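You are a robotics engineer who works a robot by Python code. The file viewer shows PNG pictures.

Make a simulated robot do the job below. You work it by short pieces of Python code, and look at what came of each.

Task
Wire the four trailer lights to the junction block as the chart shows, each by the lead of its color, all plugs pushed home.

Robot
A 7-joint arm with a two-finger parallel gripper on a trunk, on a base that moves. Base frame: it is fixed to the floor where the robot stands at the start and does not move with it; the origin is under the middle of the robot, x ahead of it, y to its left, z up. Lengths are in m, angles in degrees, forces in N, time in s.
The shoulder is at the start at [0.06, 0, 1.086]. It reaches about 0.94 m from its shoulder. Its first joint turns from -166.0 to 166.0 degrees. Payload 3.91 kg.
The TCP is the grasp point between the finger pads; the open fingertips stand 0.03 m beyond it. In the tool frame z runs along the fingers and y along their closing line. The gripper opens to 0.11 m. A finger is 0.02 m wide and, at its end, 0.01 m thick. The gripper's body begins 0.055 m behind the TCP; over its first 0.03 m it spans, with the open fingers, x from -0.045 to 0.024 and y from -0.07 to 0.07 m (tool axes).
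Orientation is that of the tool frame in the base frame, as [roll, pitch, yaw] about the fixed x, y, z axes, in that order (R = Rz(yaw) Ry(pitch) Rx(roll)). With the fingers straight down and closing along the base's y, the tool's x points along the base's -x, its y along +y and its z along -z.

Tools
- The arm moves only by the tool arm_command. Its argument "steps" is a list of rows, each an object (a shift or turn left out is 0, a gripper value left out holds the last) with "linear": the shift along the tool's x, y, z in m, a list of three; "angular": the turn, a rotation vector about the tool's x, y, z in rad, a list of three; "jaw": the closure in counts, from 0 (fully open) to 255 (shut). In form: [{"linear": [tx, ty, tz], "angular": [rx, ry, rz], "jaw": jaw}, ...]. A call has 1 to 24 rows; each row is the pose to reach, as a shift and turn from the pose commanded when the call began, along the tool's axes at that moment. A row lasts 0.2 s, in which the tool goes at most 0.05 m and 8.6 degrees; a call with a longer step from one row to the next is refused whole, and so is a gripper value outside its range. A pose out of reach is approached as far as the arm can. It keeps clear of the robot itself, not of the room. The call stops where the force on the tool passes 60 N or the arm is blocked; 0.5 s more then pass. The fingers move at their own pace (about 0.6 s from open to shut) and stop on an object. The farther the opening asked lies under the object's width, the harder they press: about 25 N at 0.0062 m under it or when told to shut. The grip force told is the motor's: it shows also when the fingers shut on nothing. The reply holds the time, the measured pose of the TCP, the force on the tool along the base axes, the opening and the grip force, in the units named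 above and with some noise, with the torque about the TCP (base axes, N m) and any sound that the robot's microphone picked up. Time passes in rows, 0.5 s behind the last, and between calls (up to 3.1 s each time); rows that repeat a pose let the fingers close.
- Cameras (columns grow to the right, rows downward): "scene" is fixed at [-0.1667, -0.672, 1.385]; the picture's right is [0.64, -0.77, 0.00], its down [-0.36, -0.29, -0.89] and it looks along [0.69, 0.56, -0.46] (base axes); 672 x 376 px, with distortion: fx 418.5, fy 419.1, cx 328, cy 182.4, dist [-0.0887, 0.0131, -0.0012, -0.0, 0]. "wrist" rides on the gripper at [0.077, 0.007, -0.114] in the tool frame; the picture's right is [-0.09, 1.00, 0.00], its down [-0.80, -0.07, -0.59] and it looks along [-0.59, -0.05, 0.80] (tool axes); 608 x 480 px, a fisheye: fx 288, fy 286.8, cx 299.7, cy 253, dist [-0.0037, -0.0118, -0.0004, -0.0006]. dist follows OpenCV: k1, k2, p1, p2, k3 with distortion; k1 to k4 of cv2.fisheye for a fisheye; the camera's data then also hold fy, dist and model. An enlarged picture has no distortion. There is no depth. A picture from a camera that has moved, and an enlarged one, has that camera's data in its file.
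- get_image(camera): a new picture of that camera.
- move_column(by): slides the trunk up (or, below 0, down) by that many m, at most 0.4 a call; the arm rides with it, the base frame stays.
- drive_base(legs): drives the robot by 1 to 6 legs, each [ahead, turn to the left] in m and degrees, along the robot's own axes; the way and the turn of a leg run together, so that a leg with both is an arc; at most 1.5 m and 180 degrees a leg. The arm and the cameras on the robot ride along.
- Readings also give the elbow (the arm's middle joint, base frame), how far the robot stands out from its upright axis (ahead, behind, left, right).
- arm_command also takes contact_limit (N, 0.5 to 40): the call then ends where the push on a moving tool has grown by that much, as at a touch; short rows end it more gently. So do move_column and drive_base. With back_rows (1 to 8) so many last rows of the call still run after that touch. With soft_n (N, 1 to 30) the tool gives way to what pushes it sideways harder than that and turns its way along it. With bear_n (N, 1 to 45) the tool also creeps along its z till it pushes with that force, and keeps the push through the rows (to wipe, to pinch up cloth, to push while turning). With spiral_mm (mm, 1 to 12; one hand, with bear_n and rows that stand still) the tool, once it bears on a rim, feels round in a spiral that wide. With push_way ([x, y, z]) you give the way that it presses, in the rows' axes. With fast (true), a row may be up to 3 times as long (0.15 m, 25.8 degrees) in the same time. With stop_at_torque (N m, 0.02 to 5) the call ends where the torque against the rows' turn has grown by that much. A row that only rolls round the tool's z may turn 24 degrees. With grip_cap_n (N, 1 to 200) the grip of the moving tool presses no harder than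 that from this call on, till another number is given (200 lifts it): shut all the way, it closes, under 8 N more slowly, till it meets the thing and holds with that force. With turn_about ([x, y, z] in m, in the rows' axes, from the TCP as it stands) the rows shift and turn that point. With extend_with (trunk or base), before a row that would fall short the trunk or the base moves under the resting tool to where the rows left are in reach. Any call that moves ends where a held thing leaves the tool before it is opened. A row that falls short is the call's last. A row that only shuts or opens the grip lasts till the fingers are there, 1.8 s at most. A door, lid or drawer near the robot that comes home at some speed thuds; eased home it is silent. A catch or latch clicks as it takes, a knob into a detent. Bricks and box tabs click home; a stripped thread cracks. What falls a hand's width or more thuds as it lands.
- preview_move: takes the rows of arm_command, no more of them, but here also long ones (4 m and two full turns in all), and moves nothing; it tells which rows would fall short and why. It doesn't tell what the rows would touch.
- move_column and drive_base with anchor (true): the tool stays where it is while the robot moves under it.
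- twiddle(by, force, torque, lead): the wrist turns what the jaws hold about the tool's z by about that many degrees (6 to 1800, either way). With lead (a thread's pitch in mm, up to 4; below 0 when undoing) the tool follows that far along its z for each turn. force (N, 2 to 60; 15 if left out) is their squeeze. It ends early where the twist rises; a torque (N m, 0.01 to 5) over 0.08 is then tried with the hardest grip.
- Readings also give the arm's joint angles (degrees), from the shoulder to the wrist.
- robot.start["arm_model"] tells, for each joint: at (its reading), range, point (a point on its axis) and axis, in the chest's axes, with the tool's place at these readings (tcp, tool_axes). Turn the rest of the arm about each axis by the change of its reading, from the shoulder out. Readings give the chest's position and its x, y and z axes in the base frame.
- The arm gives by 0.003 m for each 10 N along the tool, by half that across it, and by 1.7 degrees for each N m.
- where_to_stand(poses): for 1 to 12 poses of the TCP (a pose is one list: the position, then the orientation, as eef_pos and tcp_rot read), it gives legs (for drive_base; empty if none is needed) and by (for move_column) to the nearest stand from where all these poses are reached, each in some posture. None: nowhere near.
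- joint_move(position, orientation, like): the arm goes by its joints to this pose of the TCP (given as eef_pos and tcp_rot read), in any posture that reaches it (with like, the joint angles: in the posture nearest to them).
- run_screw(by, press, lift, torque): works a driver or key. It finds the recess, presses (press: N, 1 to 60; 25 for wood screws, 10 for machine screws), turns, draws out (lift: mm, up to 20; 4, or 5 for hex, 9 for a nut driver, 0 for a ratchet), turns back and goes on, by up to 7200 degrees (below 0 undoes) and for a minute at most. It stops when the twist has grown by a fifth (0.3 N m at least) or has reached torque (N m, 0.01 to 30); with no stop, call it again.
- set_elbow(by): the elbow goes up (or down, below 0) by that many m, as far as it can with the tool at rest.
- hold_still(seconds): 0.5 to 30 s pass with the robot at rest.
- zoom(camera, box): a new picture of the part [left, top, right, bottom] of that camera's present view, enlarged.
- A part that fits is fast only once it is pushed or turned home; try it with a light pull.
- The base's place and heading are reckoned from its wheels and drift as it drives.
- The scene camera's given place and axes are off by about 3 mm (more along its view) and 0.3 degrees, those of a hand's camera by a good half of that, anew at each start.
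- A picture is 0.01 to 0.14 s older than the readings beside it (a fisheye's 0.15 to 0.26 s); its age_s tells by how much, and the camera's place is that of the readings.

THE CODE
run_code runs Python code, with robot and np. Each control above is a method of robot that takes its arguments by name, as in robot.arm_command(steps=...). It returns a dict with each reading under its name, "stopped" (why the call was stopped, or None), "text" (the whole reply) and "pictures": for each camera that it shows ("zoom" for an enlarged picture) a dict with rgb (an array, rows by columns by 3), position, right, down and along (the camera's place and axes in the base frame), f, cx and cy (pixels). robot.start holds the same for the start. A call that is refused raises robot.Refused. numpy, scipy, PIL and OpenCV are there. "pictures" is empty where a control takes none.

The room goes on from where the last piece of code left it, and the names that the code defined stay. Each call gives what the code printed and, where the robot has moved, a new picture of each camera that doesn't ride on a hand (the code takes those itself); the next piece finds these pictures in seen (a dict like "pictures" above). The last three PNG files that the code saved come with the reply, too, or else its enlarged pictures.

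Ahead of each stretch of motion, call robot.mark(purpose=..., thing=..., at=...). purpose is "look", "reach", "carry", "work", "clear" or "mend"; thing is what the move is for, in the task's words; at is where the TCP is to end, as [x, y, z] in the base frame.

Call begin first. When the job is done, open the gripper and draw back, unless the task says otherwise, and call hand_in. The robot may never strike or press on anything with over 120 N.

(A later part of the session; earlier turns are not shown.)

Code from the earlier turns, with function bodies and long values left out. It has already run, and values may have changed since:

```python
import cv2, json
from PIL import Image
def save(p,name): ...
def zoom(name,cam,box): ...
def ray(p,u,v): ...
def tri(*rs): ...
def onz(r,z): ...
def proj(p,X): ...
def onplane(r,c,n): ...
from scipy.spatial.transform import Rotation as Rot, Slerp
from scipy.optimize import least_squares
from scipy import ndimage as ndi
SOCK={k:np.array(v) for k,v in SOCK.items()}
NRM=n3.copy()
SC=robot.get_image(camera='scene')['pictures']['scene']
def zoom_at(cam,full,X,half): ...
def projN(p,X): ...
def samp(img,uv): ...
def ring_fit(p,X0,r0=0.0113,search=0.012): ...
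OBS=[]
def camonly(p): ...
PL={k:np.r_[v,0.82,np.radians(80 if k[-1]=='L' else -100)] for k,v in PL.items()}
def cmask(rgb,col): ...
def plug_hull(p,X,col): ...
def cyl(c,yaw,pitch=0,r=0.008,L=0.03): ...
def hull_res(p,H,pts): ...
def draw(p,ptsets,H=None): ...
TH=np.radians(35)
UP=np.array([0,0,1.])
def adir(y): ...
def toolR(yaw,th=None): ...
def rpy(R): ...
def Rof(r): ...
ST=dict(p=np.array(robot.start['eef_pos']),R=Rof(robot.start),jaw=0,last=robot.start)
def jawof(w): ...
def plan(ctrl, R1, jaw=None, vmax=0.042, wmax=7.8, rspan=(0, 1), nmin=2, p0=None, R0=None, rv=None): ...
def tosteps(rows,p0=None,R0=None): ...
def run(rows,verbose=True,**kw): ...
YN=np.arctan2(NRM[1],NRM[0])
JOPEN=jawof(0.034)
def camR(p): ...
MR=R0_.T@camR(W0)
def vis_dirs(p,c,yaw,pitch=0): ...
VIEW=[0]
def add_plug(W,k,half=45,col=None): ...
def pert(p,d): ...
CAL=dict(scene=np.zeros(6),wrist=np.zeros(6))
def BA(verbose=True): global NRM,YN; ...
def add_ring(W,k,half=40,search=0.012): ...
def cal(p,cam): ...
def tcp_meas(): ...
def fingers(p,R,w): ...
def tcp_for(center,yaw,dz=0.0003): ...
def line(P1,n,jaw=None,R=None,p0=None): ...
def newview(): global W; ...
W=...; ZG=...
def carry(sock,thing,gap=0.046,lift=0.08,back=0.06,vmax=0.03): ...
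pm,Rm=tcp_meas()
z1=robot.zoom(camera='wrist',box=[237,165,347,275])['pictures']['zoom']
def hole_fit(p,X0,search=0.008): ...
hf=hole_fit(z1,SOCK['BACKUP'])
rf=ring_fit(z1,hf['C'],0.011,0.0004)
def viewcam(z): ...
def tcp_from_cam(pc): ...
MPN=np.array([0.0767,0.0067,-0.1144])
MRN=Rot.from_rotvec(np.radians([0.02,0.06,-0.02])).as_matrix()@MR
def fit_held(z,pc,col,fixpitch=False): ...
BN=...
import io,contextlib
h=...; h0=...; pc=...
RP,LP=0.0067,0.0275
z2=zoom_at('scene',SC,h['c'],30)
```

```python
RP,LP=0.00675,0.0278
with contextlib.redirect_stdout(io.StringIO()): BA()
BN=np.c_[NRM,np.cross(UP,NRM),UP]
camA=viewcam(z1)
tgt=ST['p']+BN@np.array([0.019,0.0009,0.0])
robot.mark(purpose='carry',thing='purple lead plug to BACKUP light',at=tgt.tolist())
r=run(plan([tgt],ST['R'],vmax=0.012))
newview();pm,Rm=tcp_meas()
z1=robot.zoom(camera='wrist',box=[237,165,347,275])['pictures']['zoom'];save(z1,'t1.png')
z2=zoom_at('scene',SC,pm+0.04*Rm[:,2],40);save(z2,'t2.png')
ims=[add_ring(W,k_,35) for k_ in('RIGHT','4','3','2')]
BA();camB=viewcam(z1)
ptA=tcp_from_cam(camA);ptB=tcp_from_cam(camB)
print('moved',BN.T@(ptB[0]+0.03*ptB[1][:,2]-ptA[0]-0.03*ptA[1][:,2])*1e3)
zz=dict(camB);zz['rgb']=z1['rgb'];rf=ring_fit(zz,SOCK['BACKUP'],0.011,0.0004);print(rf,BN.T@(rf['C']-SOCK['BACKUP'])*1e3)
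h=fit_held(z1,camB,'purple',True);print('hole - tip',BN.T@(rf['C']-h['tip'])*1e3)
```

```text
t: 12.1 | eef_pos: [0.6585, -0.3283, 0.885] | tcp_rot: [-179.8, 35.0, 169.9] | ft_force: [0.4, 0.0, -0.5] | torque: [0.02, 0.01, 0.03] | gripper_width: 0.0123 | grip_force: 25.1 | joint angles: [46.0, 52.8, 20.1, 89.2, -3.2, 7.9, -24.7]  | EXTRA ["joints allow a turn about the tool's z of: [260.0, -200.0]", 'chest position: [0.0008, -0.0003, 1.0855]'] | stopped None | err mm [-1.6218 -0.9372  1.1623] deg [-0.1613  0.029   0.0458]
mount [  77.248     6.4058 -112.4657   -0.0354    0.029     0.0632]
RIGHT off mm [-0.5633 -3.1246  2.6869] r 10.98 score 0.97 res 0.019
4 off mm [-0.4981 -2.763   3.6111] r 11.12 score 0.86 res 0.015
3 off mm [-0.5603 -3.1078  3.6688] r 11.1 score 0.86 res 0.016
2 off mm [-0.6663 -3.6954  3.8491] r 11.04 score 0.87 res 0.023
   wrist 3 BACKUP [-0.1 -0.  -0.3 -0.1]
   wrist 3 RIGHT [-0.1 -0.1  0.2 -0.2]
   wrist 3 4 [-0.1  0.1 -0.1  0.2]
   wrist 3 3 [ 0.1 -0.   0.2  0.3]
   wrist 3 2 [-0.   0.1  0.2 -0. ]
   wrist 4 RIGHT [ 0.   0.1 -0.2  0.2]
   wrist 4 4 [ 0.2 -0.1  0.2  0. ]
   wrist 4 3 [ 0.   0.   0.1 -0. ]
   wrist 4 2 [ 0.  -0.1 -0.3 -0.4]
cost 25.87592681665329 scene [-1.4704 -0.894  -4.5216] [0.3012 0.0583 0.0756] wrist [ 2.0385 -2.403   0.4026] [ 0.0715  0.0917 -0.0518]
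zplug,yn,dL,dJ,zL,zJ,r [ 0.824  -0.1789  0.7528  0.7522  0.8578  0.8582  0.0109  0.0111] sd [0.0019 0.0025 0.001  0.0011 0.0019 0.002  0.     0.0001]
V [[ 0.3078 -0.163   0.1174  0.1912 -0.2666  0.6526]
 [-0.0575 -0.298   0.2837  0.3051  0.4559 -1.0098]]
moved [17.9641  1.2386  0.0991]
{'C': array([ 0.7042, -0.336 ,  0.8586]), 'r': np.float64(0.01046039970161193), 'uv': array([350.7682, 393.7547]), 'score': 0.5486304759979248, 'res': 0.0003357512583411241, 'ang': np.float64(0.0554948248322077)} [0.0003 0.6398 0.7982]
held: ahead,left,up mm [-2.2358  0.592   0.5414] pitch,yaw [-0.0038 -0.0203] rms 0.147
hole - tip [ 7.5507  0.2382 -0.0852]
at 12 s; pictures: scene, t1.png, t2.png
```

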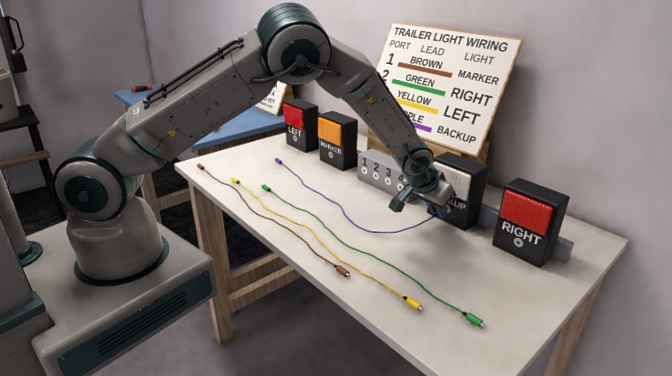

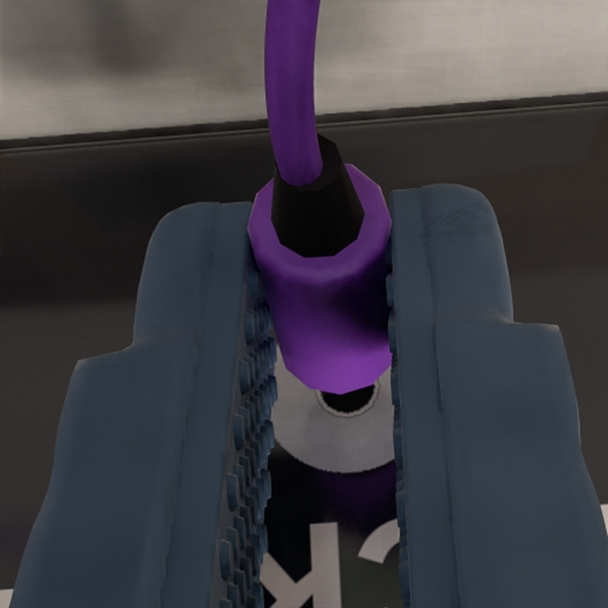

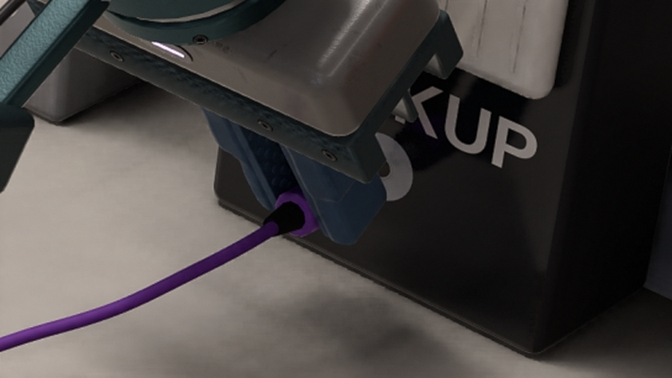

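```python
def truepose():
    Wc=robot.get_image(camera='wrist')['pictures']['wrist'];return tcp_from_cam(cal(Wc,'wrist'))
def status(sock,col,pics=True):
    pt,Rt=truepose();tip=pt+0.03*Rt[:,2];r=ST['last']
    print('fingertip rel socket',BN.T@(tip-SOCK[sock])*1e3,'cmd',BN.T@(ST['p']+0.03*ST['R'][:,2]-SOCK[sock])*1e3,'force',BN.T@np.array(r.get('mean force',r['ft_force'])))
    z1=robot.zoom(camera='wrist',box=[237,165,347,275])['pictures']['zoom'];save(z1,'t1.png')
    z2=zoom_at('scene',SC,SOCK[sock]-0.02*NRM,40);save(z2,'t2.png')
    try:
        h=fit_held(z1,cal(z1,'wrist'),col,True);print('plug centre rel socket',BN.T@(h['c']-SOCK[sock])*1e3)
    except Exception as e: print('fit failed',e)
PA=ST['p'].copy();RA=ST['R'].copy()
tgt=ST['p']+BN@np.array([0.018,-0.0003,-0.0002])
robot.mark(purpose='work',thing='purple lead plug into BACKUP light',at=tgt.tolist())
r=run(line(tgt,14,p0=ST['p']+BN@np.array([0,-0.0003,-0.0002])),contact_limit=15);print(r['text'])
status('BACKUP','purple')
```

```text
t: 15.4 | eef_pos: [0.6719, -0.3317, 0.8833] | tcp_rot: [179.9, 34.5, 170.0] | ft_force: [-8.2, 3.7, -0.5] | torque: [0.11, 0.2, 0.11] | gripper_width: 0.0123 | grip_force: 25.1 | joint angles: [44.5, 54.4, 19.4, 85.2, -3.2, 10.8, -24.3]  | EXTRA ["joints allow a turn about the tool's z of: [250.0, -200.0]", 'chest position: [-0.0007, -0.0, 1.0854]', 'heard: snap'] | stopped None | err mm [-5.883  -0.8482 -0.3377] deg [0.1688 0.4778 0.3175]
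t: 15.4
eef_pos: [0.6719, -0.3317, 0.8833]
tcp_rot: [179.9, 34.5, 170.0]
ft_force: [-8.2, 3.7, -0.5]
torque: [0.11, 0.2, 0.11]
gripper_width: 0.0123
grip_force: 25.1
joint angles: [44.5, 54.4, 19.4, 85.2, -3.2, 10.8, -24.3]
elbow: [0.305, -0.2227, 1.2789]
joints allow a turn about the tool's z of: [250.0, -200.0]
trunk travel left (down, up): [-0.531, 0.079]
robot x, y, heading: [0.0016, 0.0022, -0.1]
stands out: [0.699, 0.25, 0.258, 0.384]
chest position: [-0.0007, -0.0, 1.0854]
chest axes: [[1.0, -0.0002, 0.0006], [0.0002, 1.0, -0.0003], [-0.0006, 0.0003, 1.0]]
heard: snap
fingertip rel socket [-14.6196  -1.3699   0.235 ] cmd [-9.7353  1.0466  1.2267] force [-8.7264  2.1864 -0.5   ]
held: ahead,left,up mm [-3.4018  0.6465  1.2068] pitch,yaw [-0.0009 -0.1795] rms 0.134
plug centre rel socket [-18.0224  -0.7285   1.4418]
at 15 s; pictures: scene, t1.png, t2.png
```

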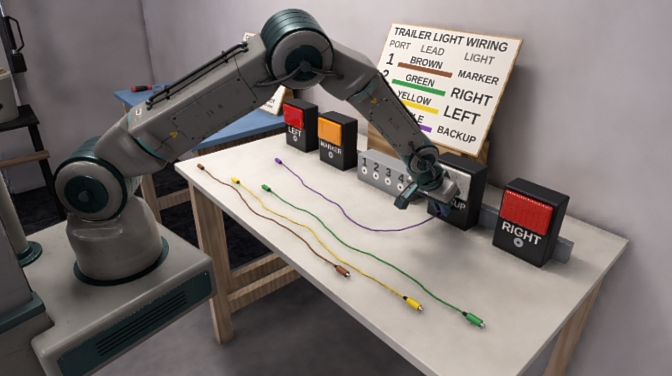

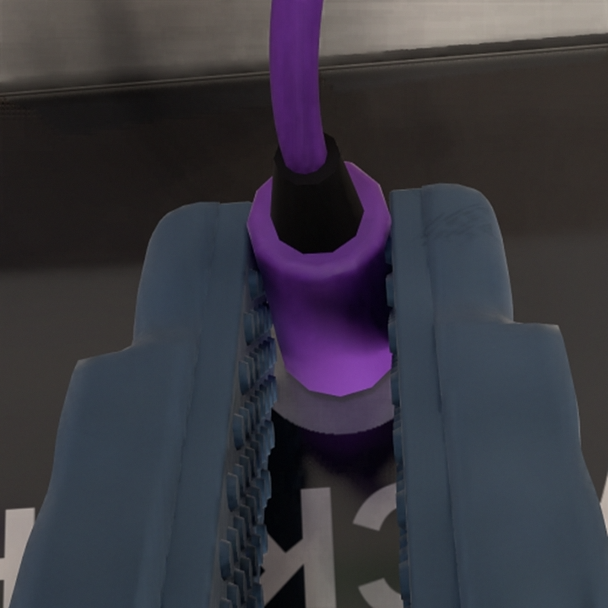

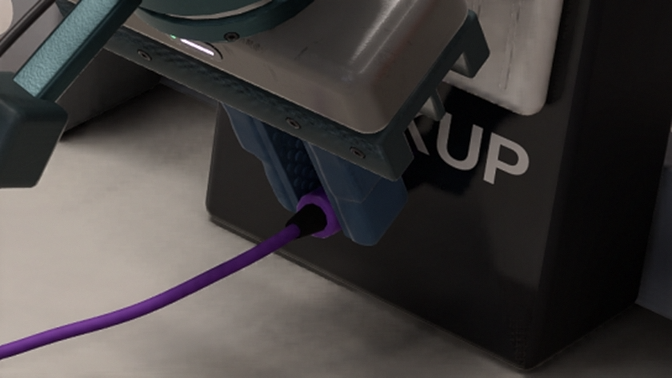

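```python
def ring_edge(z):
    g=np.asarray(z['rgb'],float).mean(2)[:,338:356].mean(1);d=-ndi.gaussian_filter1d(g,1.2,order=1);k=405+d[405:500].argmax();w=np.clip(d[k-3:k+4],0,None);return k-3+w@np.arange(7)/w.sum()
def wz(): return robot.zoom(camera='wrist',box=[237,165,347,275])['pictures']['zoom']
print('edge',ring_edge(wz()))
tgt=ST['p']+0.004*NRM
robot.mark(purpose='work',thing='purple lead plug into BACKUP light',at=tgt.tolist())
r=run(line(tgt,3),contact_limit=12)
status('BACKUP','purple');print('edge',ring_edge(wz()))
```

```text
edge 433.3077948978524
t: 16.2 | eef_pos: [0.6731, -0.3323, 0.8839] | tcp_rot: [179.8, 34.0, 169.8] | ft_force: [-14.4, 4.9, 0.3] | torque: [0.14, 0.34, 0.09] | gripper_width: 0.0123 | grip_force: 24.9 | joint angles: [44.1, 54.6, 19.1, 84.5, -3.1, 11.6, -24.2]  | EXTRA ["joints allow a turn about the tool's z of: [250.0, -200.0]", 'chest position: [-0.0005, 0.0004, 1.0862]'] | stopped None | err mm [-8.6191 -0.7365  0.2623] deg [0.3398 0.9548 0.1738]
fingertip rel socket [-13.4941   0.6381   0.7726] cmd [-5.7353  1.0446  1.2267] force [-15.0409   2.2672   0.3   ]
held: ahead,left,up mm [-2.8882  0.6262  0.9919] pitch,yaw [-0.001  -0.1469] rms 0.137
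plug centre rel socket [-16.3841   1.2556   1.7644]
edge 427.90682259639397
at 16 s; pictures: scene, t1.png, t2.png
```

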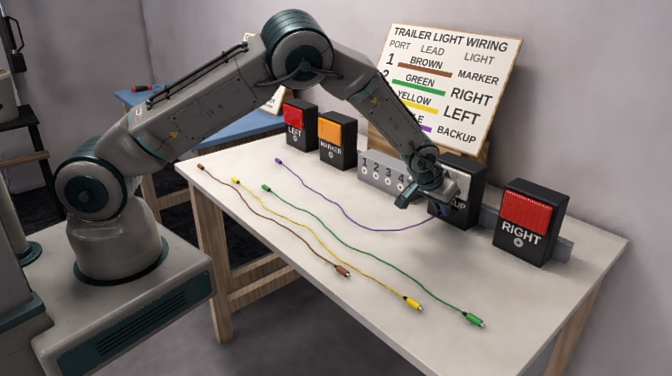

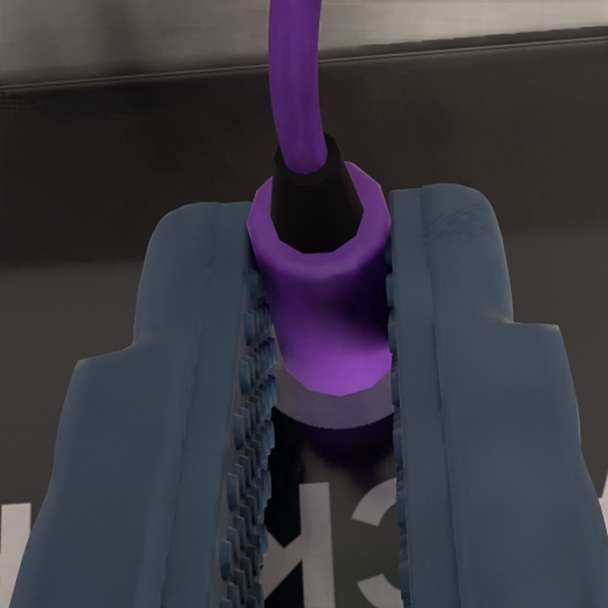

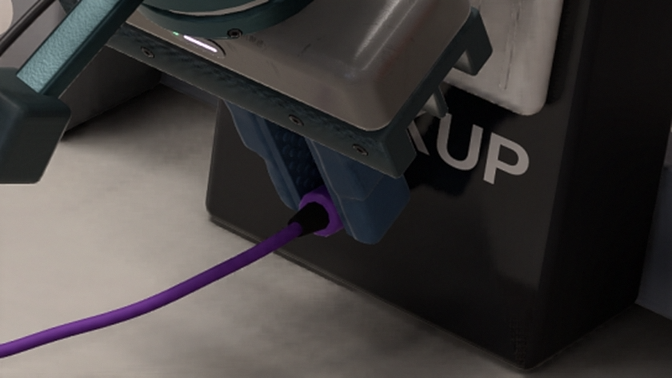

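```python
tgt=ST['p']-0.011*NRM
robot.mark(purpose='work',thing='light pull on purple lead plug in BACKUP light',at=tgt.tolist())
rows=line(ST['p']-0.008*NRM,2)+line(tgt,2,p0=ST['p']-0.008*NRM)
r=run(rows)
status('BACKUP','purple');print('edge',ring_edge(wz()))
```

```text
t: 17.0 | eef_pos: [0.6727, -0.3321, 0.8836] | tcp_rot: [-179.9, 35.1, 169.9] | ft_force: [4.9, -0.4, -1.9] | torque: [0.0, -0.03, 0.04] | gripper_width: 0.0123 | grip_force: 25.3 | joint angles: [44.8, 54.2, 19.7, 86.0, -3.2, 9.5, -24.4]  | EXTRA ["joints allow a turn about the tool's z of: [260.0, -200.0]", 'chest position: [0.0006, 0.0003, 1.0856]'] | stopped None | err mm [ 1.8054 -2.4937 -0.0377] deg [-0.0983 -0.084   0.1031]
fingertip rel socket [-14.2835  -0.5865   1.6338] cmd [-16.7353   1.0502   1.2267] force [ 4.8932  0.4758 -1.9   ]
held: ahead,left,up mm [-3.2527  0.6482  1.1737] pitch,yaw [-0.0005 -0.0491] rms 0.14
plug centre rel socket [-17.536    0.0627   2.8075]
edge 426.64326737730744
at 17 s; pictures: scene, t1.png, t2.png
```

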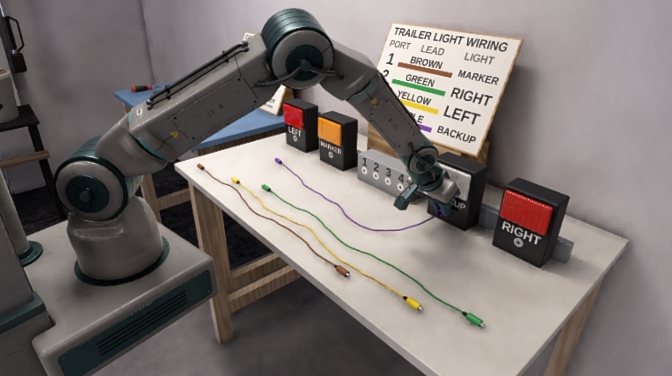

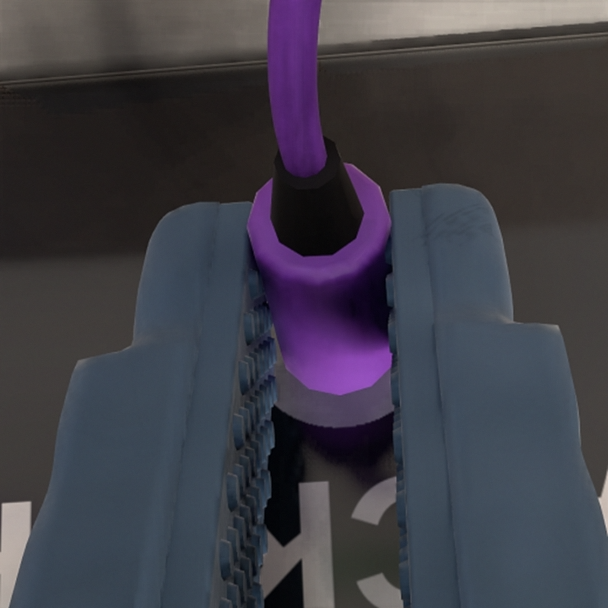

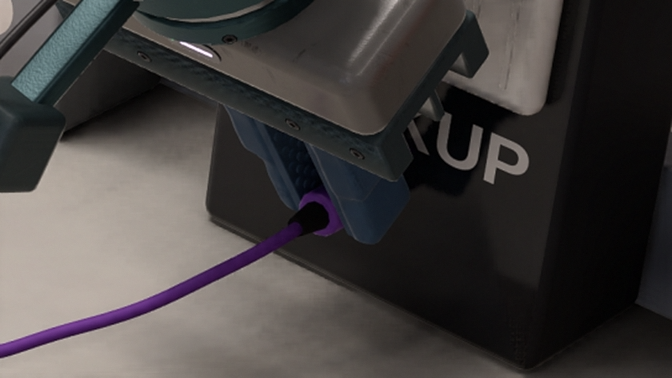

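```python
ZP=PL['purpleR'][2]
def locate(k,cam='scene',half=45,free=False):
    full=SC if cam=='scene' else robot.get_image(camera='wrist')['pictures']['wrist']
    z=zoom_at(cam,full,PL[k][:3],half);pc=cal(z,cam);H=plug_hull(pc,PL[k][:3],k[:-1]);q=PL[k][[0,1,3]].copy()
    q[:2]=onz(ray(pc,*((H.max(0)+H.min(0))/2)),ZP)[:2]
    for it in range(2):
        vis=vis_dirs(pc,np.r_[q[:2],ZP],q[2])
        f=least_squares(lambda q:hull_res(pc,H,cyl(np.r_[q[:2],ZP],q[2],0,RP,LP))[vis],q,x_scale=[1e-3,1e-3,.05],loss='soft_l1',f_scale=0.3);q=f.x
    print(k,cam,q[:2],'yaw',round(np.degrees(q[2]),1),'moved mm',(q[:2]-PL[k][:2])*1e3,'deg',round(np.degrees(q[2]-PL[k][3]),1),'rms',round(np.sqrt((f.fun**2).mean()),2))
    return np.r_[q[:2],ZP,q[2]],draw(pc,[cyl(np.r_[q[:2],ZP],q[2],0,RP,LP)]),np.sqrt((f.fun**2).mean())
HAND=np.array([[x,y,z] for x in(-.03,.03) for y in(-.08,.08) for z in(-.055,-.12)]+[[-.045,y,z] for y in(-.03,.03) for z in(-.055,-.12)]+[[x,y,-.114] for x in(.06,.11) for y in(-.02,.035)])
def clearance(rows):
    d=SOCK['BACKUP']@NRM;return round(min((d-((r_['P']+HAND@r_['R'].T)@NRM).max()) for r_ in rows),3),[round(float(d-((r_['P']+HAND@r_['R'].T)@NRM).max()),3) for r_ in rows]
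DZG=0.0015
def reach_rows(k,h=0.045):
    p,R=tcp_for(PL[k][:3],PL[k][3],DZG);pre=p+h*UP
    rows=plan([ST['p']-0.10*NRM+0.13*UP,pre+0.07*UP-0.04*NRM*(k=='purpleL'),pre],R,vmax=0.042,wmax=7.8,rspan=(0.06,0.97))
    return rows,p
q,im,_=locate('purpleL');PL['purpleL']=q;Image.fromarray(im).save('t1.png')
rows,p=reach_rows('purpleL');print(len(rows),clearance(rows),p)
print(robot.preview_move(steps=tosteps(rows[:24]))['text'])
```

```text
purpleL scene [0.6946 0.2491] yaw 72.1 moved mm [-0.2735  0.2547] deg -0.6 rms 0.26
18 (np.float64(0.034), [0.034, 0.049, 0.068, 0.08, 0.089, 0.091, 0.089, 0.087, 0.084, 0.08, 0.075, 0.071, 0.066, 0.062, 0.056, 0.049, 0.041, 0.037]) [0.6893 0.2327 0.8501]
every row is in reach
at 17 s; pictures: scene, t1.png
```

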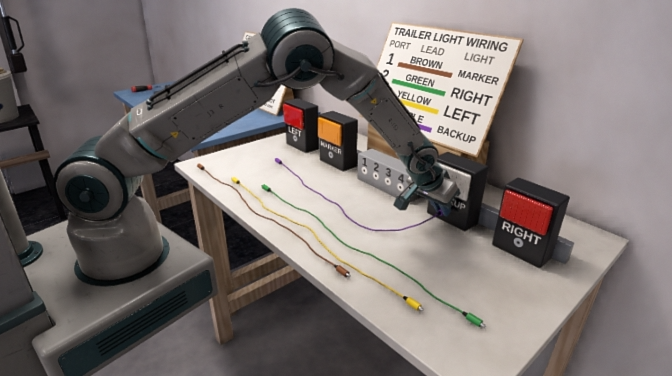

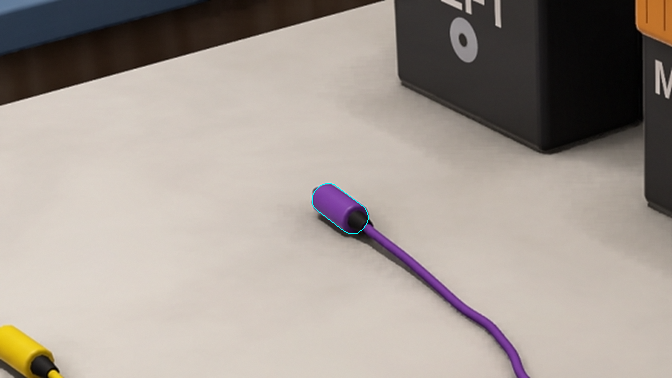

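```python
DZG=0.0019
def release(thing):
    tgt=ST['p']+0.002*NRM
    robot.mark(purpose='clear',thing=thing,at=tgt.tolist())
    return run([dict(P=tgt,R=ST['R'],jaw=JOPEN)])
release('purple lead plug in BACKUP light')
assert ST['last']['gripper_width']>0.025
rows,p=reach_rows('purpleL',0.035)
robot.mark(purpose='reach',thing='purple lead, other plug',at=p.tolist())
r=run(rows)
newview();save(W,'t0.png')
q,im,_=locate('purpleL','wrist',55);Image.fromarray(im).save('t1.png')
save(zoom_at('scene',SC,SOCK['BACKUP']-0.02*NRM,40),'t2.png')
print({k:proj(W,SOCK[k]).round() for k in('LEFT',)})
```

```text
t: 17.9 | eef_pos: [0.6714, -0.3319, 0.8826] | tcp_rot: [-179.9, 35.1, 169.9] | ft_force: [-1.0, -0.1, 0.2] | torque: [0.01, -0.01, 0.01] | gripper_width: 0.0342 | grip_force: 0.0 | joint angles: [44.8, 54.2, 19.7, 86.0, -3.2, 9.4, -24.4]  | EXTRA ["joints allow a turn about the tool's z of: [260.0, -200.0]", 'chest position: [0.0001, 0.0011, 1.0859]'] | stopped None | err mm [-1.4627 -1.9379 -1.0377] deg [-0.0983 -0.084   0.1031]
t: 22.0 | eef_pos: [0.6905, 0.2308, 0.8877] | tcp_rot: [179.8, 35.0, -108.1] | ft_force: [-1.0, 1.0, 0.4] | torque: [-0.05, -0.01, -0.01] | gripper_width: 0.0342 | grip_force: 0.1 | joint angles: [15.7, 64.9, 47.1, 80.5, -18.4, 30.2, -53.9]  | EXTRA ["joints allow a turn about the tool's z of: [280.0, -150.0]", 'chest position: [0.0001, 0.0012, 1.0864]'] | stopped None | err mm [ 1.1647 -1.8962  2.2073] deg [ 0.0506  0.1558 -0.0681]
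mount [  76.3148    6.6147 -113.7201    0.129     0.1248   -0.0516]
purpleL wrist [0.693  0.2457] yaw 74.1 moved mm [-1.6021 -3.3542] deg 2.0 rms 0.16
{'LEFT': array([189., 256.])}
at 22 s; pictures: scene, t0.png, t1.png, t2.png
```

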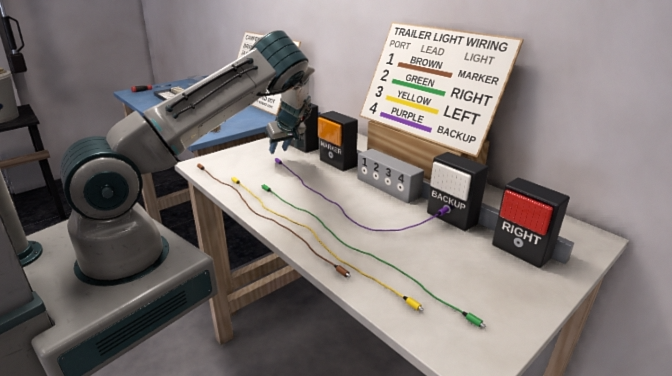

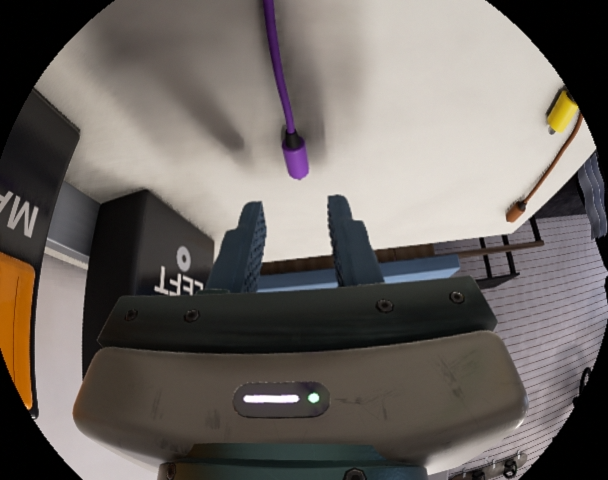

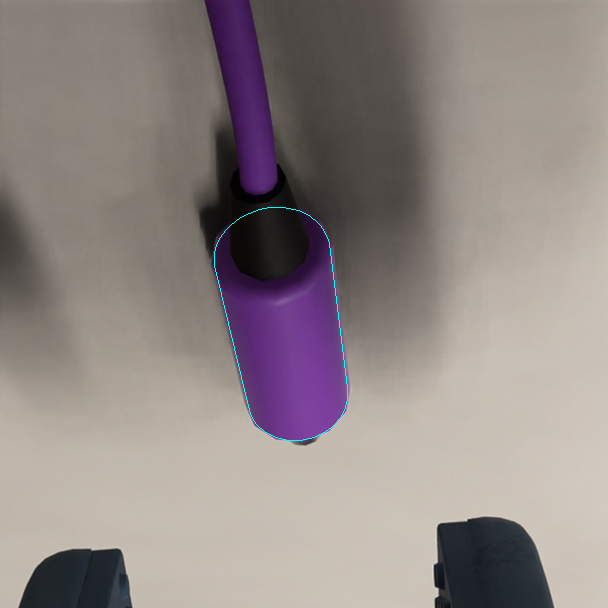

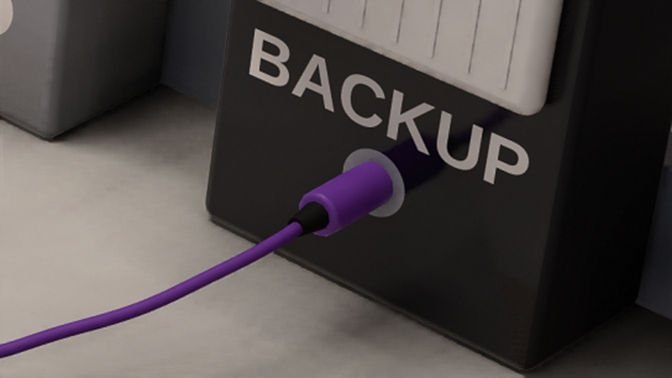

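```python
def qBA():
    global BN,ZP
    with contextlib.redirect_stdout(io.StringIO()): BA()
    BN=np.c_[NRM,np.cross(UP,NRM),UP];ZP=PL['purpleR'][2]
    print('BA: ZP',round(ZP,4),'yn',round(np.degrees(YN),2),'S4',SOCK['4'],'wrist',CAL['wrist']*1e3,'V',CAL['V'][-1]*1e3)
add_plug(W,'purpleL',55);add_plug(W,'brownL',40);add_ring(W,'LEFT');qBA()
q,im,_=locate('purpleL','wrist',55)
pt,Rt=truepose();print('true-cmd',(pt-ST['p'])*1e3,PL['purpleL'])
ZGR=0.8507
def grasp(q,thing,ahead=-0.001):
    p,R=tcp_for(q[:3]+ahead*adir(q[3]),q[3]);p[2]=ZGR
    robot.mark(purpose='reach',thing=thing,at=p.tolist())
    h=ST['p'][2]-p[2];hs=list(np.arange(h-0.005,0.0075,-0.005))+[0.005,0.0028,0.0012,0]
    p0=ST['p'].copy();R0=ST['R'].copy();rv=Rot.from_matrix(R0.T@R).as_rotvec();rows=[]
    for i,x in enumerate(hs):
        w=min(1,(i+1)/3);rows.append(dict(P=np.r_[(p0+(p-p0)*w)[:2],p[2]+x],R=R0@Rot.from_rotvec(rv*w).as_matrix()))
    r=run(rows,contact_limit=4)
    if r['stopped']: print(r['text']);return False
    r=run(line(ST['p'],1,jaw=255));z=wz();save(z,'t1.png');ST['zg']=z
    return 0.0115<r['gripper_width']<0.0135
ok=grasp((q+PL['purpleL'])/2,'purple lead, other plug');print(ok)
h=fit_held(ST['zg'],cal(ST['zg'],'wrist'),'purple',True)
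```

```text
LEFT off mm [-1.493  -8.2569  4.7637] r 10.67 score 0.93 res 0.03
BA: ZP 0.8251 yn -10.23 S4 [ 0.7304 -0.1885  0.8588] wrist [ 1.7336 -1.7329  1.0463  1.2507  1.2316 -1.2465] V [ 0.0055 -0.3133  0.791   0.3254  0.439   0.7991]
purpleL wrist [0.6934 0.2455] yaw 74.0 moved mm [0.0498 0.4778] deg 0.7 rms 0.12
true-cmd [ 1.6104 -1.3629  1.7382] [0.6933 0.245  0.8251 1.2797]
t: 24.2 | eef_pos: [0.6878, 0.2246, 0.8509] | tcp_rot: [180.0, 35.0, -106.8] | ft_force: [-0.5, -0.1, -0.3] | torque: [0.01, 0.0, -0.01] | gripper_width: 0.0342 | grip_force: 0.1 | joint angles: [16.0, 68.8, 46.6, 79.7, -19.6, 28.9, -56.7]  | EXTRA ["joints allow a turn about the tool's z of: [280.0, -140.0]", 'chest position: [0.0001, 0.0011, 1.0864]'] | stopped None | err mm [-0.4499 -3.202   0.2   ] deg [ 0.      0.     -0.4696]
t: 24.7 | eef_pos: [0.688, 0.2247, 0.8506] | tcp_rot: [180.0, 35.0, -106.8] | ft_force: [0.5, -0.6, 0.3] | mean force: [-0.08, 0.23, -0.13] | torque: [0.04, 0.0, 0.02] | gripper_width: 0.0128 | grip_force: 25.2 | joint angles: [16.0, 68.8, 46.5, 79.7, -19.6, 28.9, -56.8]  | EXTRA ['grip_force: 25.2', "joints allow a turn about the tool's z of: [280.0, -140.0]", 'chest position: [0.0001, 0.0012, 1.0864]'] | stopped None | err mm [-0.2499 -3.102  -0.1   ] deg [ 0.      0.     -0.4696]
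True
held: ahead,left,up mm [0.636  0.2143 0.4203] pitch,yaw [-0.001  -0.2429] rms 0.102
at 25 s; pictures: scene, t1.png
```

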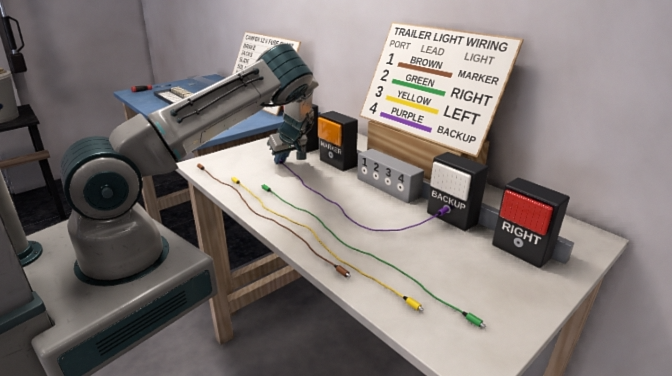

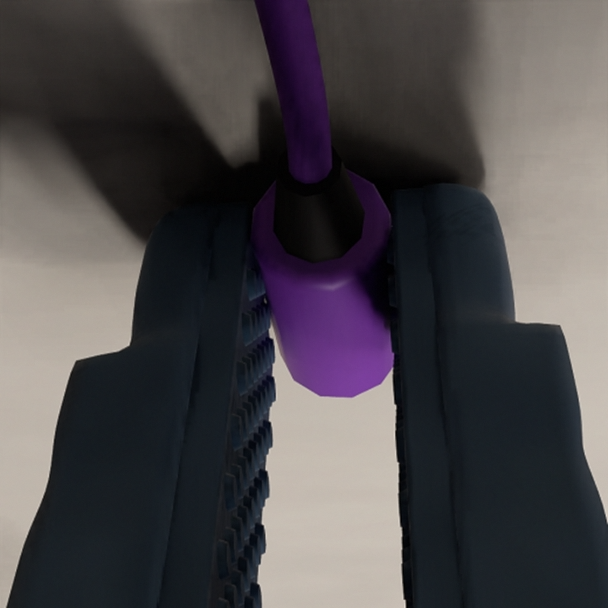

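```python
def carry_rows(sock,gap=0.042,lift=0.12,back=0.07,high=0.06,vmax=0.036,rspan=(0.04,0.92),side=np.zeros(3)):
    p,R=tcp_for(SOCK[sock]-gap*NRM,YN,0.0005)
    return plan([ST['p']+lift*UP+side,p-back*NRM+high*UP,p],R,vmax=vmax,wmax=7.5,rspan=rspan),p
rows,p=carry_rows('4');print(len(rows),clearance(rows))
robot.mark(purpose='carry',thing='purple lead plug to port 4',at=p.tolist())
r=run(rows)
newview();save(W,'t0.png');z1=wz();save(z1,'t1.png');z2=zoom_at('scene',SC,SOCK['4']-0.04*NRM,40);save(z2,'t2.png')
print({k:proj(W,SOCK[k]).round() for k in SOCK})
```

```text
17 (np.float64(0.037), [0.037, 0.037, 0.039, 0.043, 0.047, 0.052, 0.058, 0.064, 0.071, 0.078, 0.084, 0.089, 0.089, 0.083, 0.072, 0.059, 0.054])
t: 28.5 | eef_pos: [0.6712, -0.1815, 0.8868] | tcp_rot: [-179.7, 35.2, 169.6] | ft_force: [0.2, 0.4, -0.8] | torque: [0.0, 0.0, -0.01] | gripper_width: 0.0128 | grip_force: 25.3 | joint angles: [23.5, 45.8, 7.7, 101.4, 6.3, -1.7, -15.8]  | EXTRA ["joints allow a turn about the tool's z of: [310.0, -260.0]", 'chest position: [0.0001, 0.0011, 1.0864]'] | stopped None | err mm [-0.9429 -3.5276  2.917 ] deg [-0.2773 -0.1528 -0.3442]
mount [  76.836     7.6574 -112.9846   -0.103     0.0056   -0.0893]
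{'LEFT': array([638., 220.]), 'MARKER': array([584., 221.]), '1': array([482., 224.]), '2': array([431., 226.]), '3': array([372., 230.]), '4': array([307., 234.]), 'BACKUP': array([126., 250.]), 'RIGHT': array([ 20., 262.])}
at 29 s; pictures: scene, t0.png, t1.png, t2.png
```

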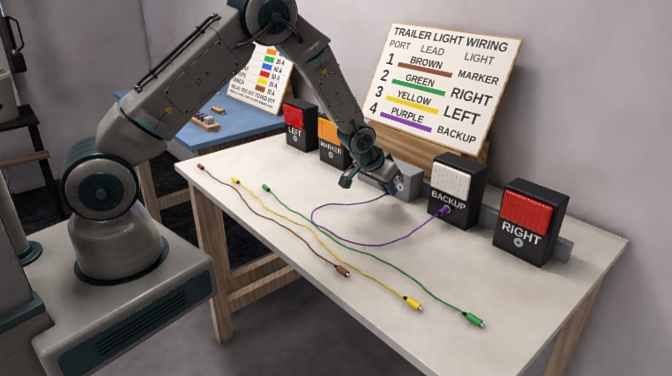

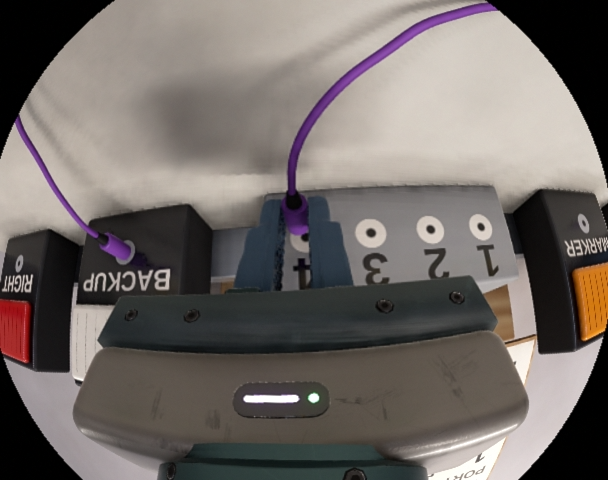

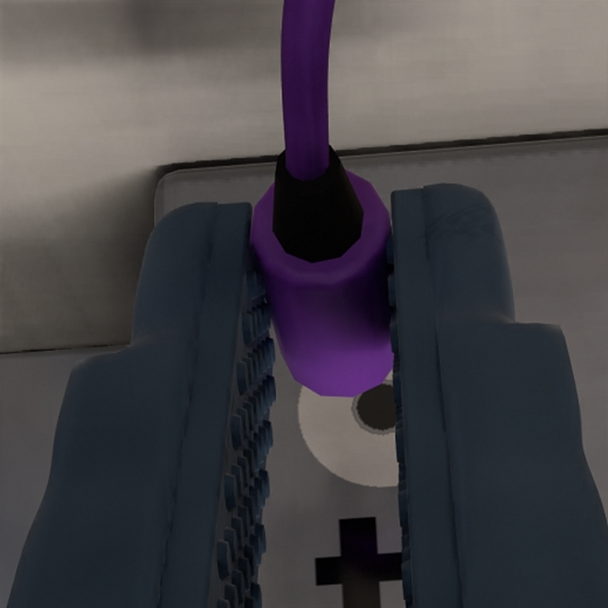

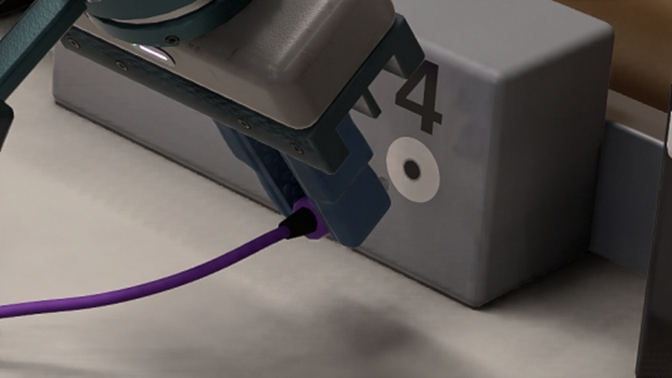

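```python
def fit_held2(z,pc,col,up=-0.0008):
    pt,Rt=tcp_from_cam(pc);c0=pt+0.03*Rt[:,2];a=np.sin(TH)*Rt[:,2]-np.cos(TH)*Rt[:,0];yaw=np.arctan2(a[1],a[0]);t=np.cross(UP,adir(yaw))
    zz=dict(pc);zz['rgb']=z['rgb'];H=plug_hull(zz,c0,col);vis=vis_dirs(pc,c0,yaw);B=np.c_[adir(yaw),t,UP]
    f=least_squares(lambda q:np.r_[hull_res(pc,H,cyl(c0+B@np.r_[q[:2],up],yaw+q[4],q[3],q[2],LP))[vis]/0.3,q[3]/np.radians(10),q[4]/np.radians(0.5)],np.r_[0,0,RP,0,0],x_scale=[1e-3]*3+[.02]*2,loss='soft_l1',f_scale=0.5)
    q=f.x;c=c0+B@np.r_[q[:2],up]
    print('held: ahead,left,r mm',q[:3]*1e3,'pitch,yaw',np.degrees(q[3:]),'rms',round(f.fun[:-2].std()*0.3,3))
    return dict(c=c,q=q,yaw=yaw+q[4],tip=c+0.023*adir(yaw+q[4]),im=draw(zz,[cyl(c,yaw+q[4],q[3],q[2],LP)]))
def sight(sock,col,rings,up=-0.0008):
    z1=wz()
    for k_ in rings: add_ring(W,k_,35)
    qBA();pc=viewcam(z1);zz=dict(pc);zz['rgb']=z1['rgb']
    hf=hole_fit(zz,SOCK[sock],0.003);print('hole seen - model',BN.T@(hf['C']-SOCK[sock])*1e3,'r',round(hf['r']*1e3,2),'score',round(hf['score'],2))
    h=fit_held2(z1,pc,col,up);d=BN.T@(SOCK[sock]-h['tip']);print('hole - tip',d*1e3,'yaw off',np.degrees(h['yaw']-YN))
    im=h['im'];cv2.drawMarker(im,tuple(int(round(x)) for x in projN(pc,SOCK[sock])[0]),(255,0,0));Image.fromarray(im).save('t1.png')
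    pt,Rt=tcp_from_cam(pc);print('true-cmd',(pt-ST['p'])*1e3,np.degrees(Rot.from_matrix(Rt@ST['R'].T).as_rotvec()))
    return d,h,BN.T@(hf['C']-SOCK[sock])
print('grasp z true',tcp_from_cam(cal(ST['zg'],'wrist'))[0],tcp_from_cam(cal(ZG,'wrist'))[0])
fit_held2(ZG,cal(ZG,'wrist'),'purple');fit_held2(ST['zg'],cal(ST['zg'],'wrist'),'purple')
d,h,dh=sight('4','purple',['3','2','1','MARKER'])
z2=zoom_at('scene',SC,h['c'],30);Image.fromarray(draw(cal(z2,'scene'),[cyl(h['c'],h['yaw'],0,RP,LP)[72:],cyl(SOCK['4'],YN,0,0.011,0)])).save('t3.png')
```

```text
grasp z true [0.6896 0.226  0.8525] [ 0.5146 -0.3886  0.8505]
held: ahead,left,r mm [ 2.17   -0.1423  6.9185] pitch,yaw [ 0.1906 -0.1701] rms 0.111
held: ahead,left,r mm [3.0464 0.0756 6.8584] pitch,yaw [ 0.6001 -0.1636] rms 0.107
3 off mm [-0.1804 -0.9998  2.5076] r 11.1 score 0.86 res 0.02
2 off mm [-0.2226 -1.2335  2.5428] r 11.04 score 0.87 res 0.021
1 off mm [-0.2884 -1.5982  2.555 ] r 11.03 score 0.87 res 0.02
MARKER off mm [-0.4742 -2.6283  2.6351] r 10.81 score 0.96 res 0.029
BA: ZP 0.8252 yn -10.25 S4 [ 0.731  -0.1882  0.8588] wrist [ 1.556  -1.6328  0.9599  1.2813  1.3965 -1.091 ] V [-0.4729 -0.2379 -0.344   0.3872  0.1097  0.3511]
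hole seen - model [ 0.     -0.0969  0.1479] r 3.16 score 0.63
held: ahead,left,r mm [ 3.4128 -0.1684  6.9817] pitch,yaw [0.1762 0.211 ] rms 0.139
hole - tip [16.0293  3.4564 -1.4205] yaw off 0.021506748843811985
true-cmd [-0.4719 -2.7273  1.6022] [-0.2013 -0.2007 -0.216 ]
at 29 s; pictures: t1.png, t3.png
```

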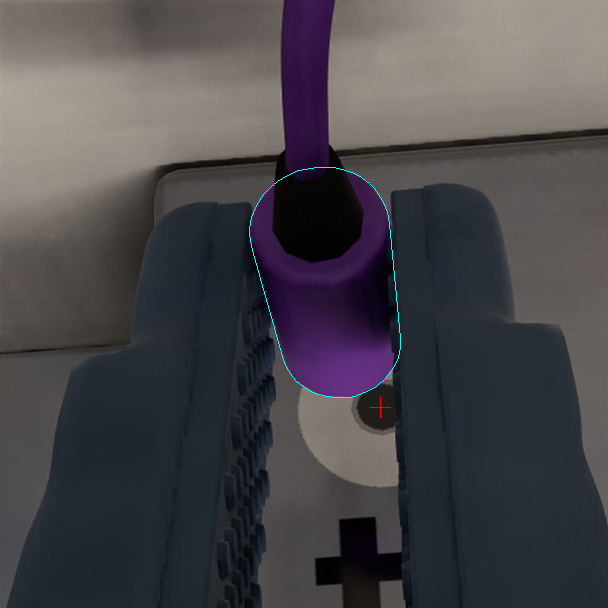

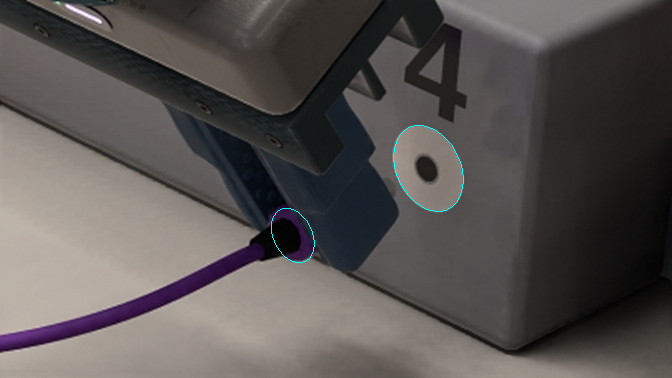

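```python
def axial(r): return float(NRM@np.array(r.get('mean force',r['ft_force'])))
def enter(d,thing):
    p0=ST['p'].copy();lat=BN@np.r_[0,d[1],d[2]];rows=[]
    a=d[0]-0.006
    for w,s in((0.4,0.25),(0.85,0.65),(1,1)): rows.append(dict(P=p0+w*lat+s*a*NRM,R=ST['R']))
    for s in np.linspace(a,d[0]+0.004,6)[1:]: rows.append(dict(P=p0+lat+s*NRM,R=ST['R']))
    robot.mark(purpose='work',thing=thing,at=(p0+lat+(d[0]+0.009)*NRM).tolist())
    return run(rows,contact_limit=6)
def press(dist=0.013):
    return run(line(ST['p']+dist*NRM,max(2,int(round(dist/0.0018)))),contact_limit=20)
d[2]+=0.0003;d[0]-=0.0006
r=enter(d,'purple lead plug into port 4');print(axial(r))
if not r['stopped'] and axial(r)>-4.5:
    r=press();print(axial(r))
status('4','purple');print('edge',ring_edge(wz()))
```

```text
t: 30.5 | eef_pos: [0.6905, -0.1811, 0.8838] | tcp_rot: [-179.8, 35.2, 169.7] | ft_force: [-1.5, 0.2, -0.1] | torque: [0.0, 0.05, -0.02] | gripper_width: 0.0128 | grip_force: 25.0 | joint angles: [21.7, 47.6, 6.4, 97.4, 6.8, 0.4, -15.3]  | EXTRA ["joints allow a turn about the tool's z of: [340.0, -240.0]", 'chest position: [0.0, 0.0011, 1.0864]'] | stopped None | err mm [-1.3772 -3.07    1.0374] deg [-0.1966 -0.1676 -0.1867]
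-1.511644201139506
t: 32.1 | eef_pos: [0.6984, -0.1818, 0.8846] | tcp_rot: [-179.7, 34.8, 169.8] | ft_force: [-9.9, -0.4, 3.1] | torque: [0.01, 0.11, -0.07] | gripper_width: 0.0128 | grip_force: 24.8 | joint angles: [21.0, 48.6, 5.6, 95.0, 6.9, 2.1, -15.0]  | EXTRA ["joints allow a turn about the tool's z of: [250.0, -240.0]", 'chest position: [-0.0016, -0.0004, 1.0869]', 'heard: snap'] | stopped None | err mm [-6.2696 -1.4557  1.8374] deg [-0.2067  0.2405 -0.1433]
-9.670654847905348
fingertip rel socket [-14.4      0.0969   0.9823] cmd [-10.1331   3.0734  -0.5726] force [-9.6707 -2.156   3.1   ]
held: ahead,left,up mm [ 0.0507 -0.0519  0.7594] pitch,yaw [-0.0044 -0.2358] rms 0.106
plug centre rel socket [-14.3494   0.0449   1.7417]
edge 434.32714372427154
at 32 s; pictures: scene, t1.png, t2.png
```

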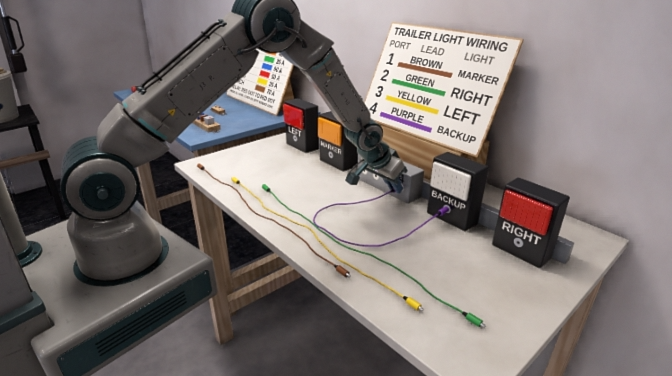

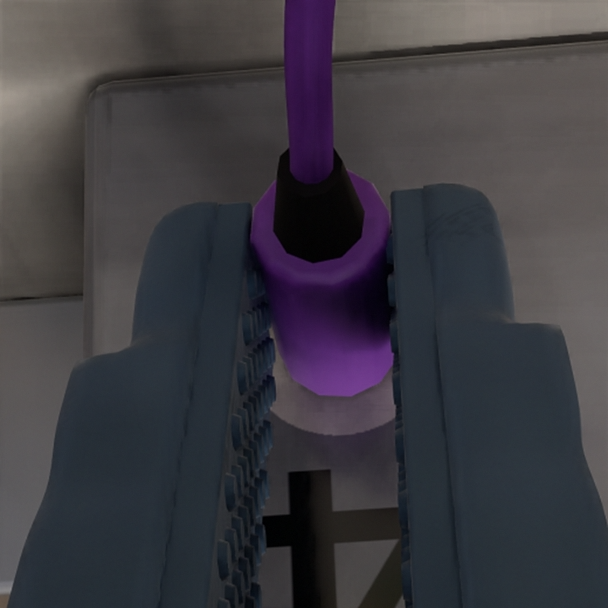

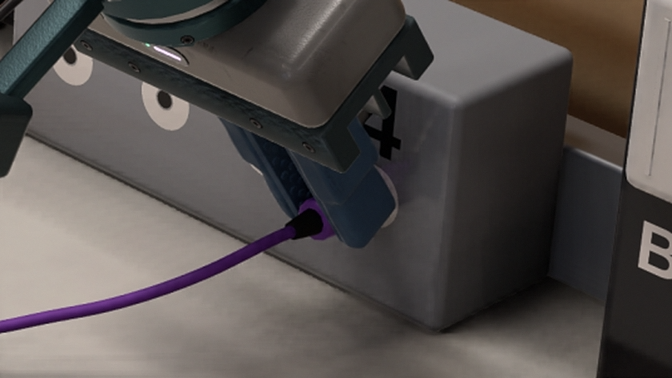

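```python
def gap_px(col):
    z=wz();m=cmask(z['rgb'],col)[:,338:356].mean(1)>0.5;y=330
    while m[y]: y+=1
    return y,round(ring_edge(z),1),round(ring_edge(z)-y,1)
def pull(thing,dist):
    tgt=ST['p']-dist*NRM
    robot.mark(purpose='work',thing='light pull on '+thing,at=tgt.tolist())
    mid=tgt+0.003*NRM
    return run(line(mid,2)+line(tgt,2,p0=mid))
tgt=ST['p']+BN@np.array([0.0035,-0.0005,0.0007])
robot.mark(purpose='work',thing='purple lead plug into port 4',at=tgt.tolist())
r=run(line(tgt,2),contact_limit=12);print(BN.T@np.array(r['ft_force']),gap_px('purple'))
r=pull('purple lead plug in port 4',0.0095);print(BN.T@np.array(r['ft_force']),gap_px('purple'))
status('4','purple')
```

```text
t: 32.8 | eef_pos: [0.6986, -0.1818, 0.8847] | tcp_rot: [-179.8, 34.5, 169.7] | ft_force: [-17.3, 3.6, 4.5] | torque: [0.05, 0.2, 0.0] | gripper_width: 0.0128 | grip_force: 25.5 | joint angles: [20.9, 48.7, 5.5, 94.6, 6.9, 2.7, -15.0]  | EXTRA ["joints allow a turn about the tool's z of: [250.0, -230.0]", 'chest position: [-0.0021, 0.0003, 1.0865]'] | stopped None | err mm [-9.4246 -0.3406  1.2374] deg [-0.0726  0.5213 -0.1857]
[-17.6645   0.4627   4.5   ] (397, np.float64(429.8), np.float64(32.8))
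t: 33.9 | eef_pos: [0.6983, -0.1816, 0.8842] | tcp_rot: [-179.7, 35.3, 169.6] | ft_force: [2.9, -2.8, -0.2] | torque: [-0.05, -0.01, -0.09] | gripper_width: 0.0128 | grip_force: 24.8 | joint angles: [21.1, 48.3, 5.8, 95.8, 6.9, 1.0, -15.0]  | EXTRA ["joints allow a turn about the tool's z of: [260.0, -240.0]", 'chest position: [0.0012, -0.0001, 1.087]'] | stopped None | err mm [-0.3764 -1.8318  0.7374] deg [-0.295  -0.2512 -0.3444]
[ 3.3521 -2.239  -0.2   ] (398, np.float64(431.0), np.float64(33.0))
fingertip rel socket [-14.2753  -0.4908   1.4092] cmd [-16.1331   2.5734   0.1274] force [ 3.3521 -2.239  -0.2   ]
held: ahead,left,up mm [-0.8641  0.007   1.3096] pitch,yaw [-0.0018 -0.2533] rms 0.102
plug centre rel socket [-15.1394  -0.4803   2.7189]
at 34 s; pictures: scene, t1.png, t2.png
```

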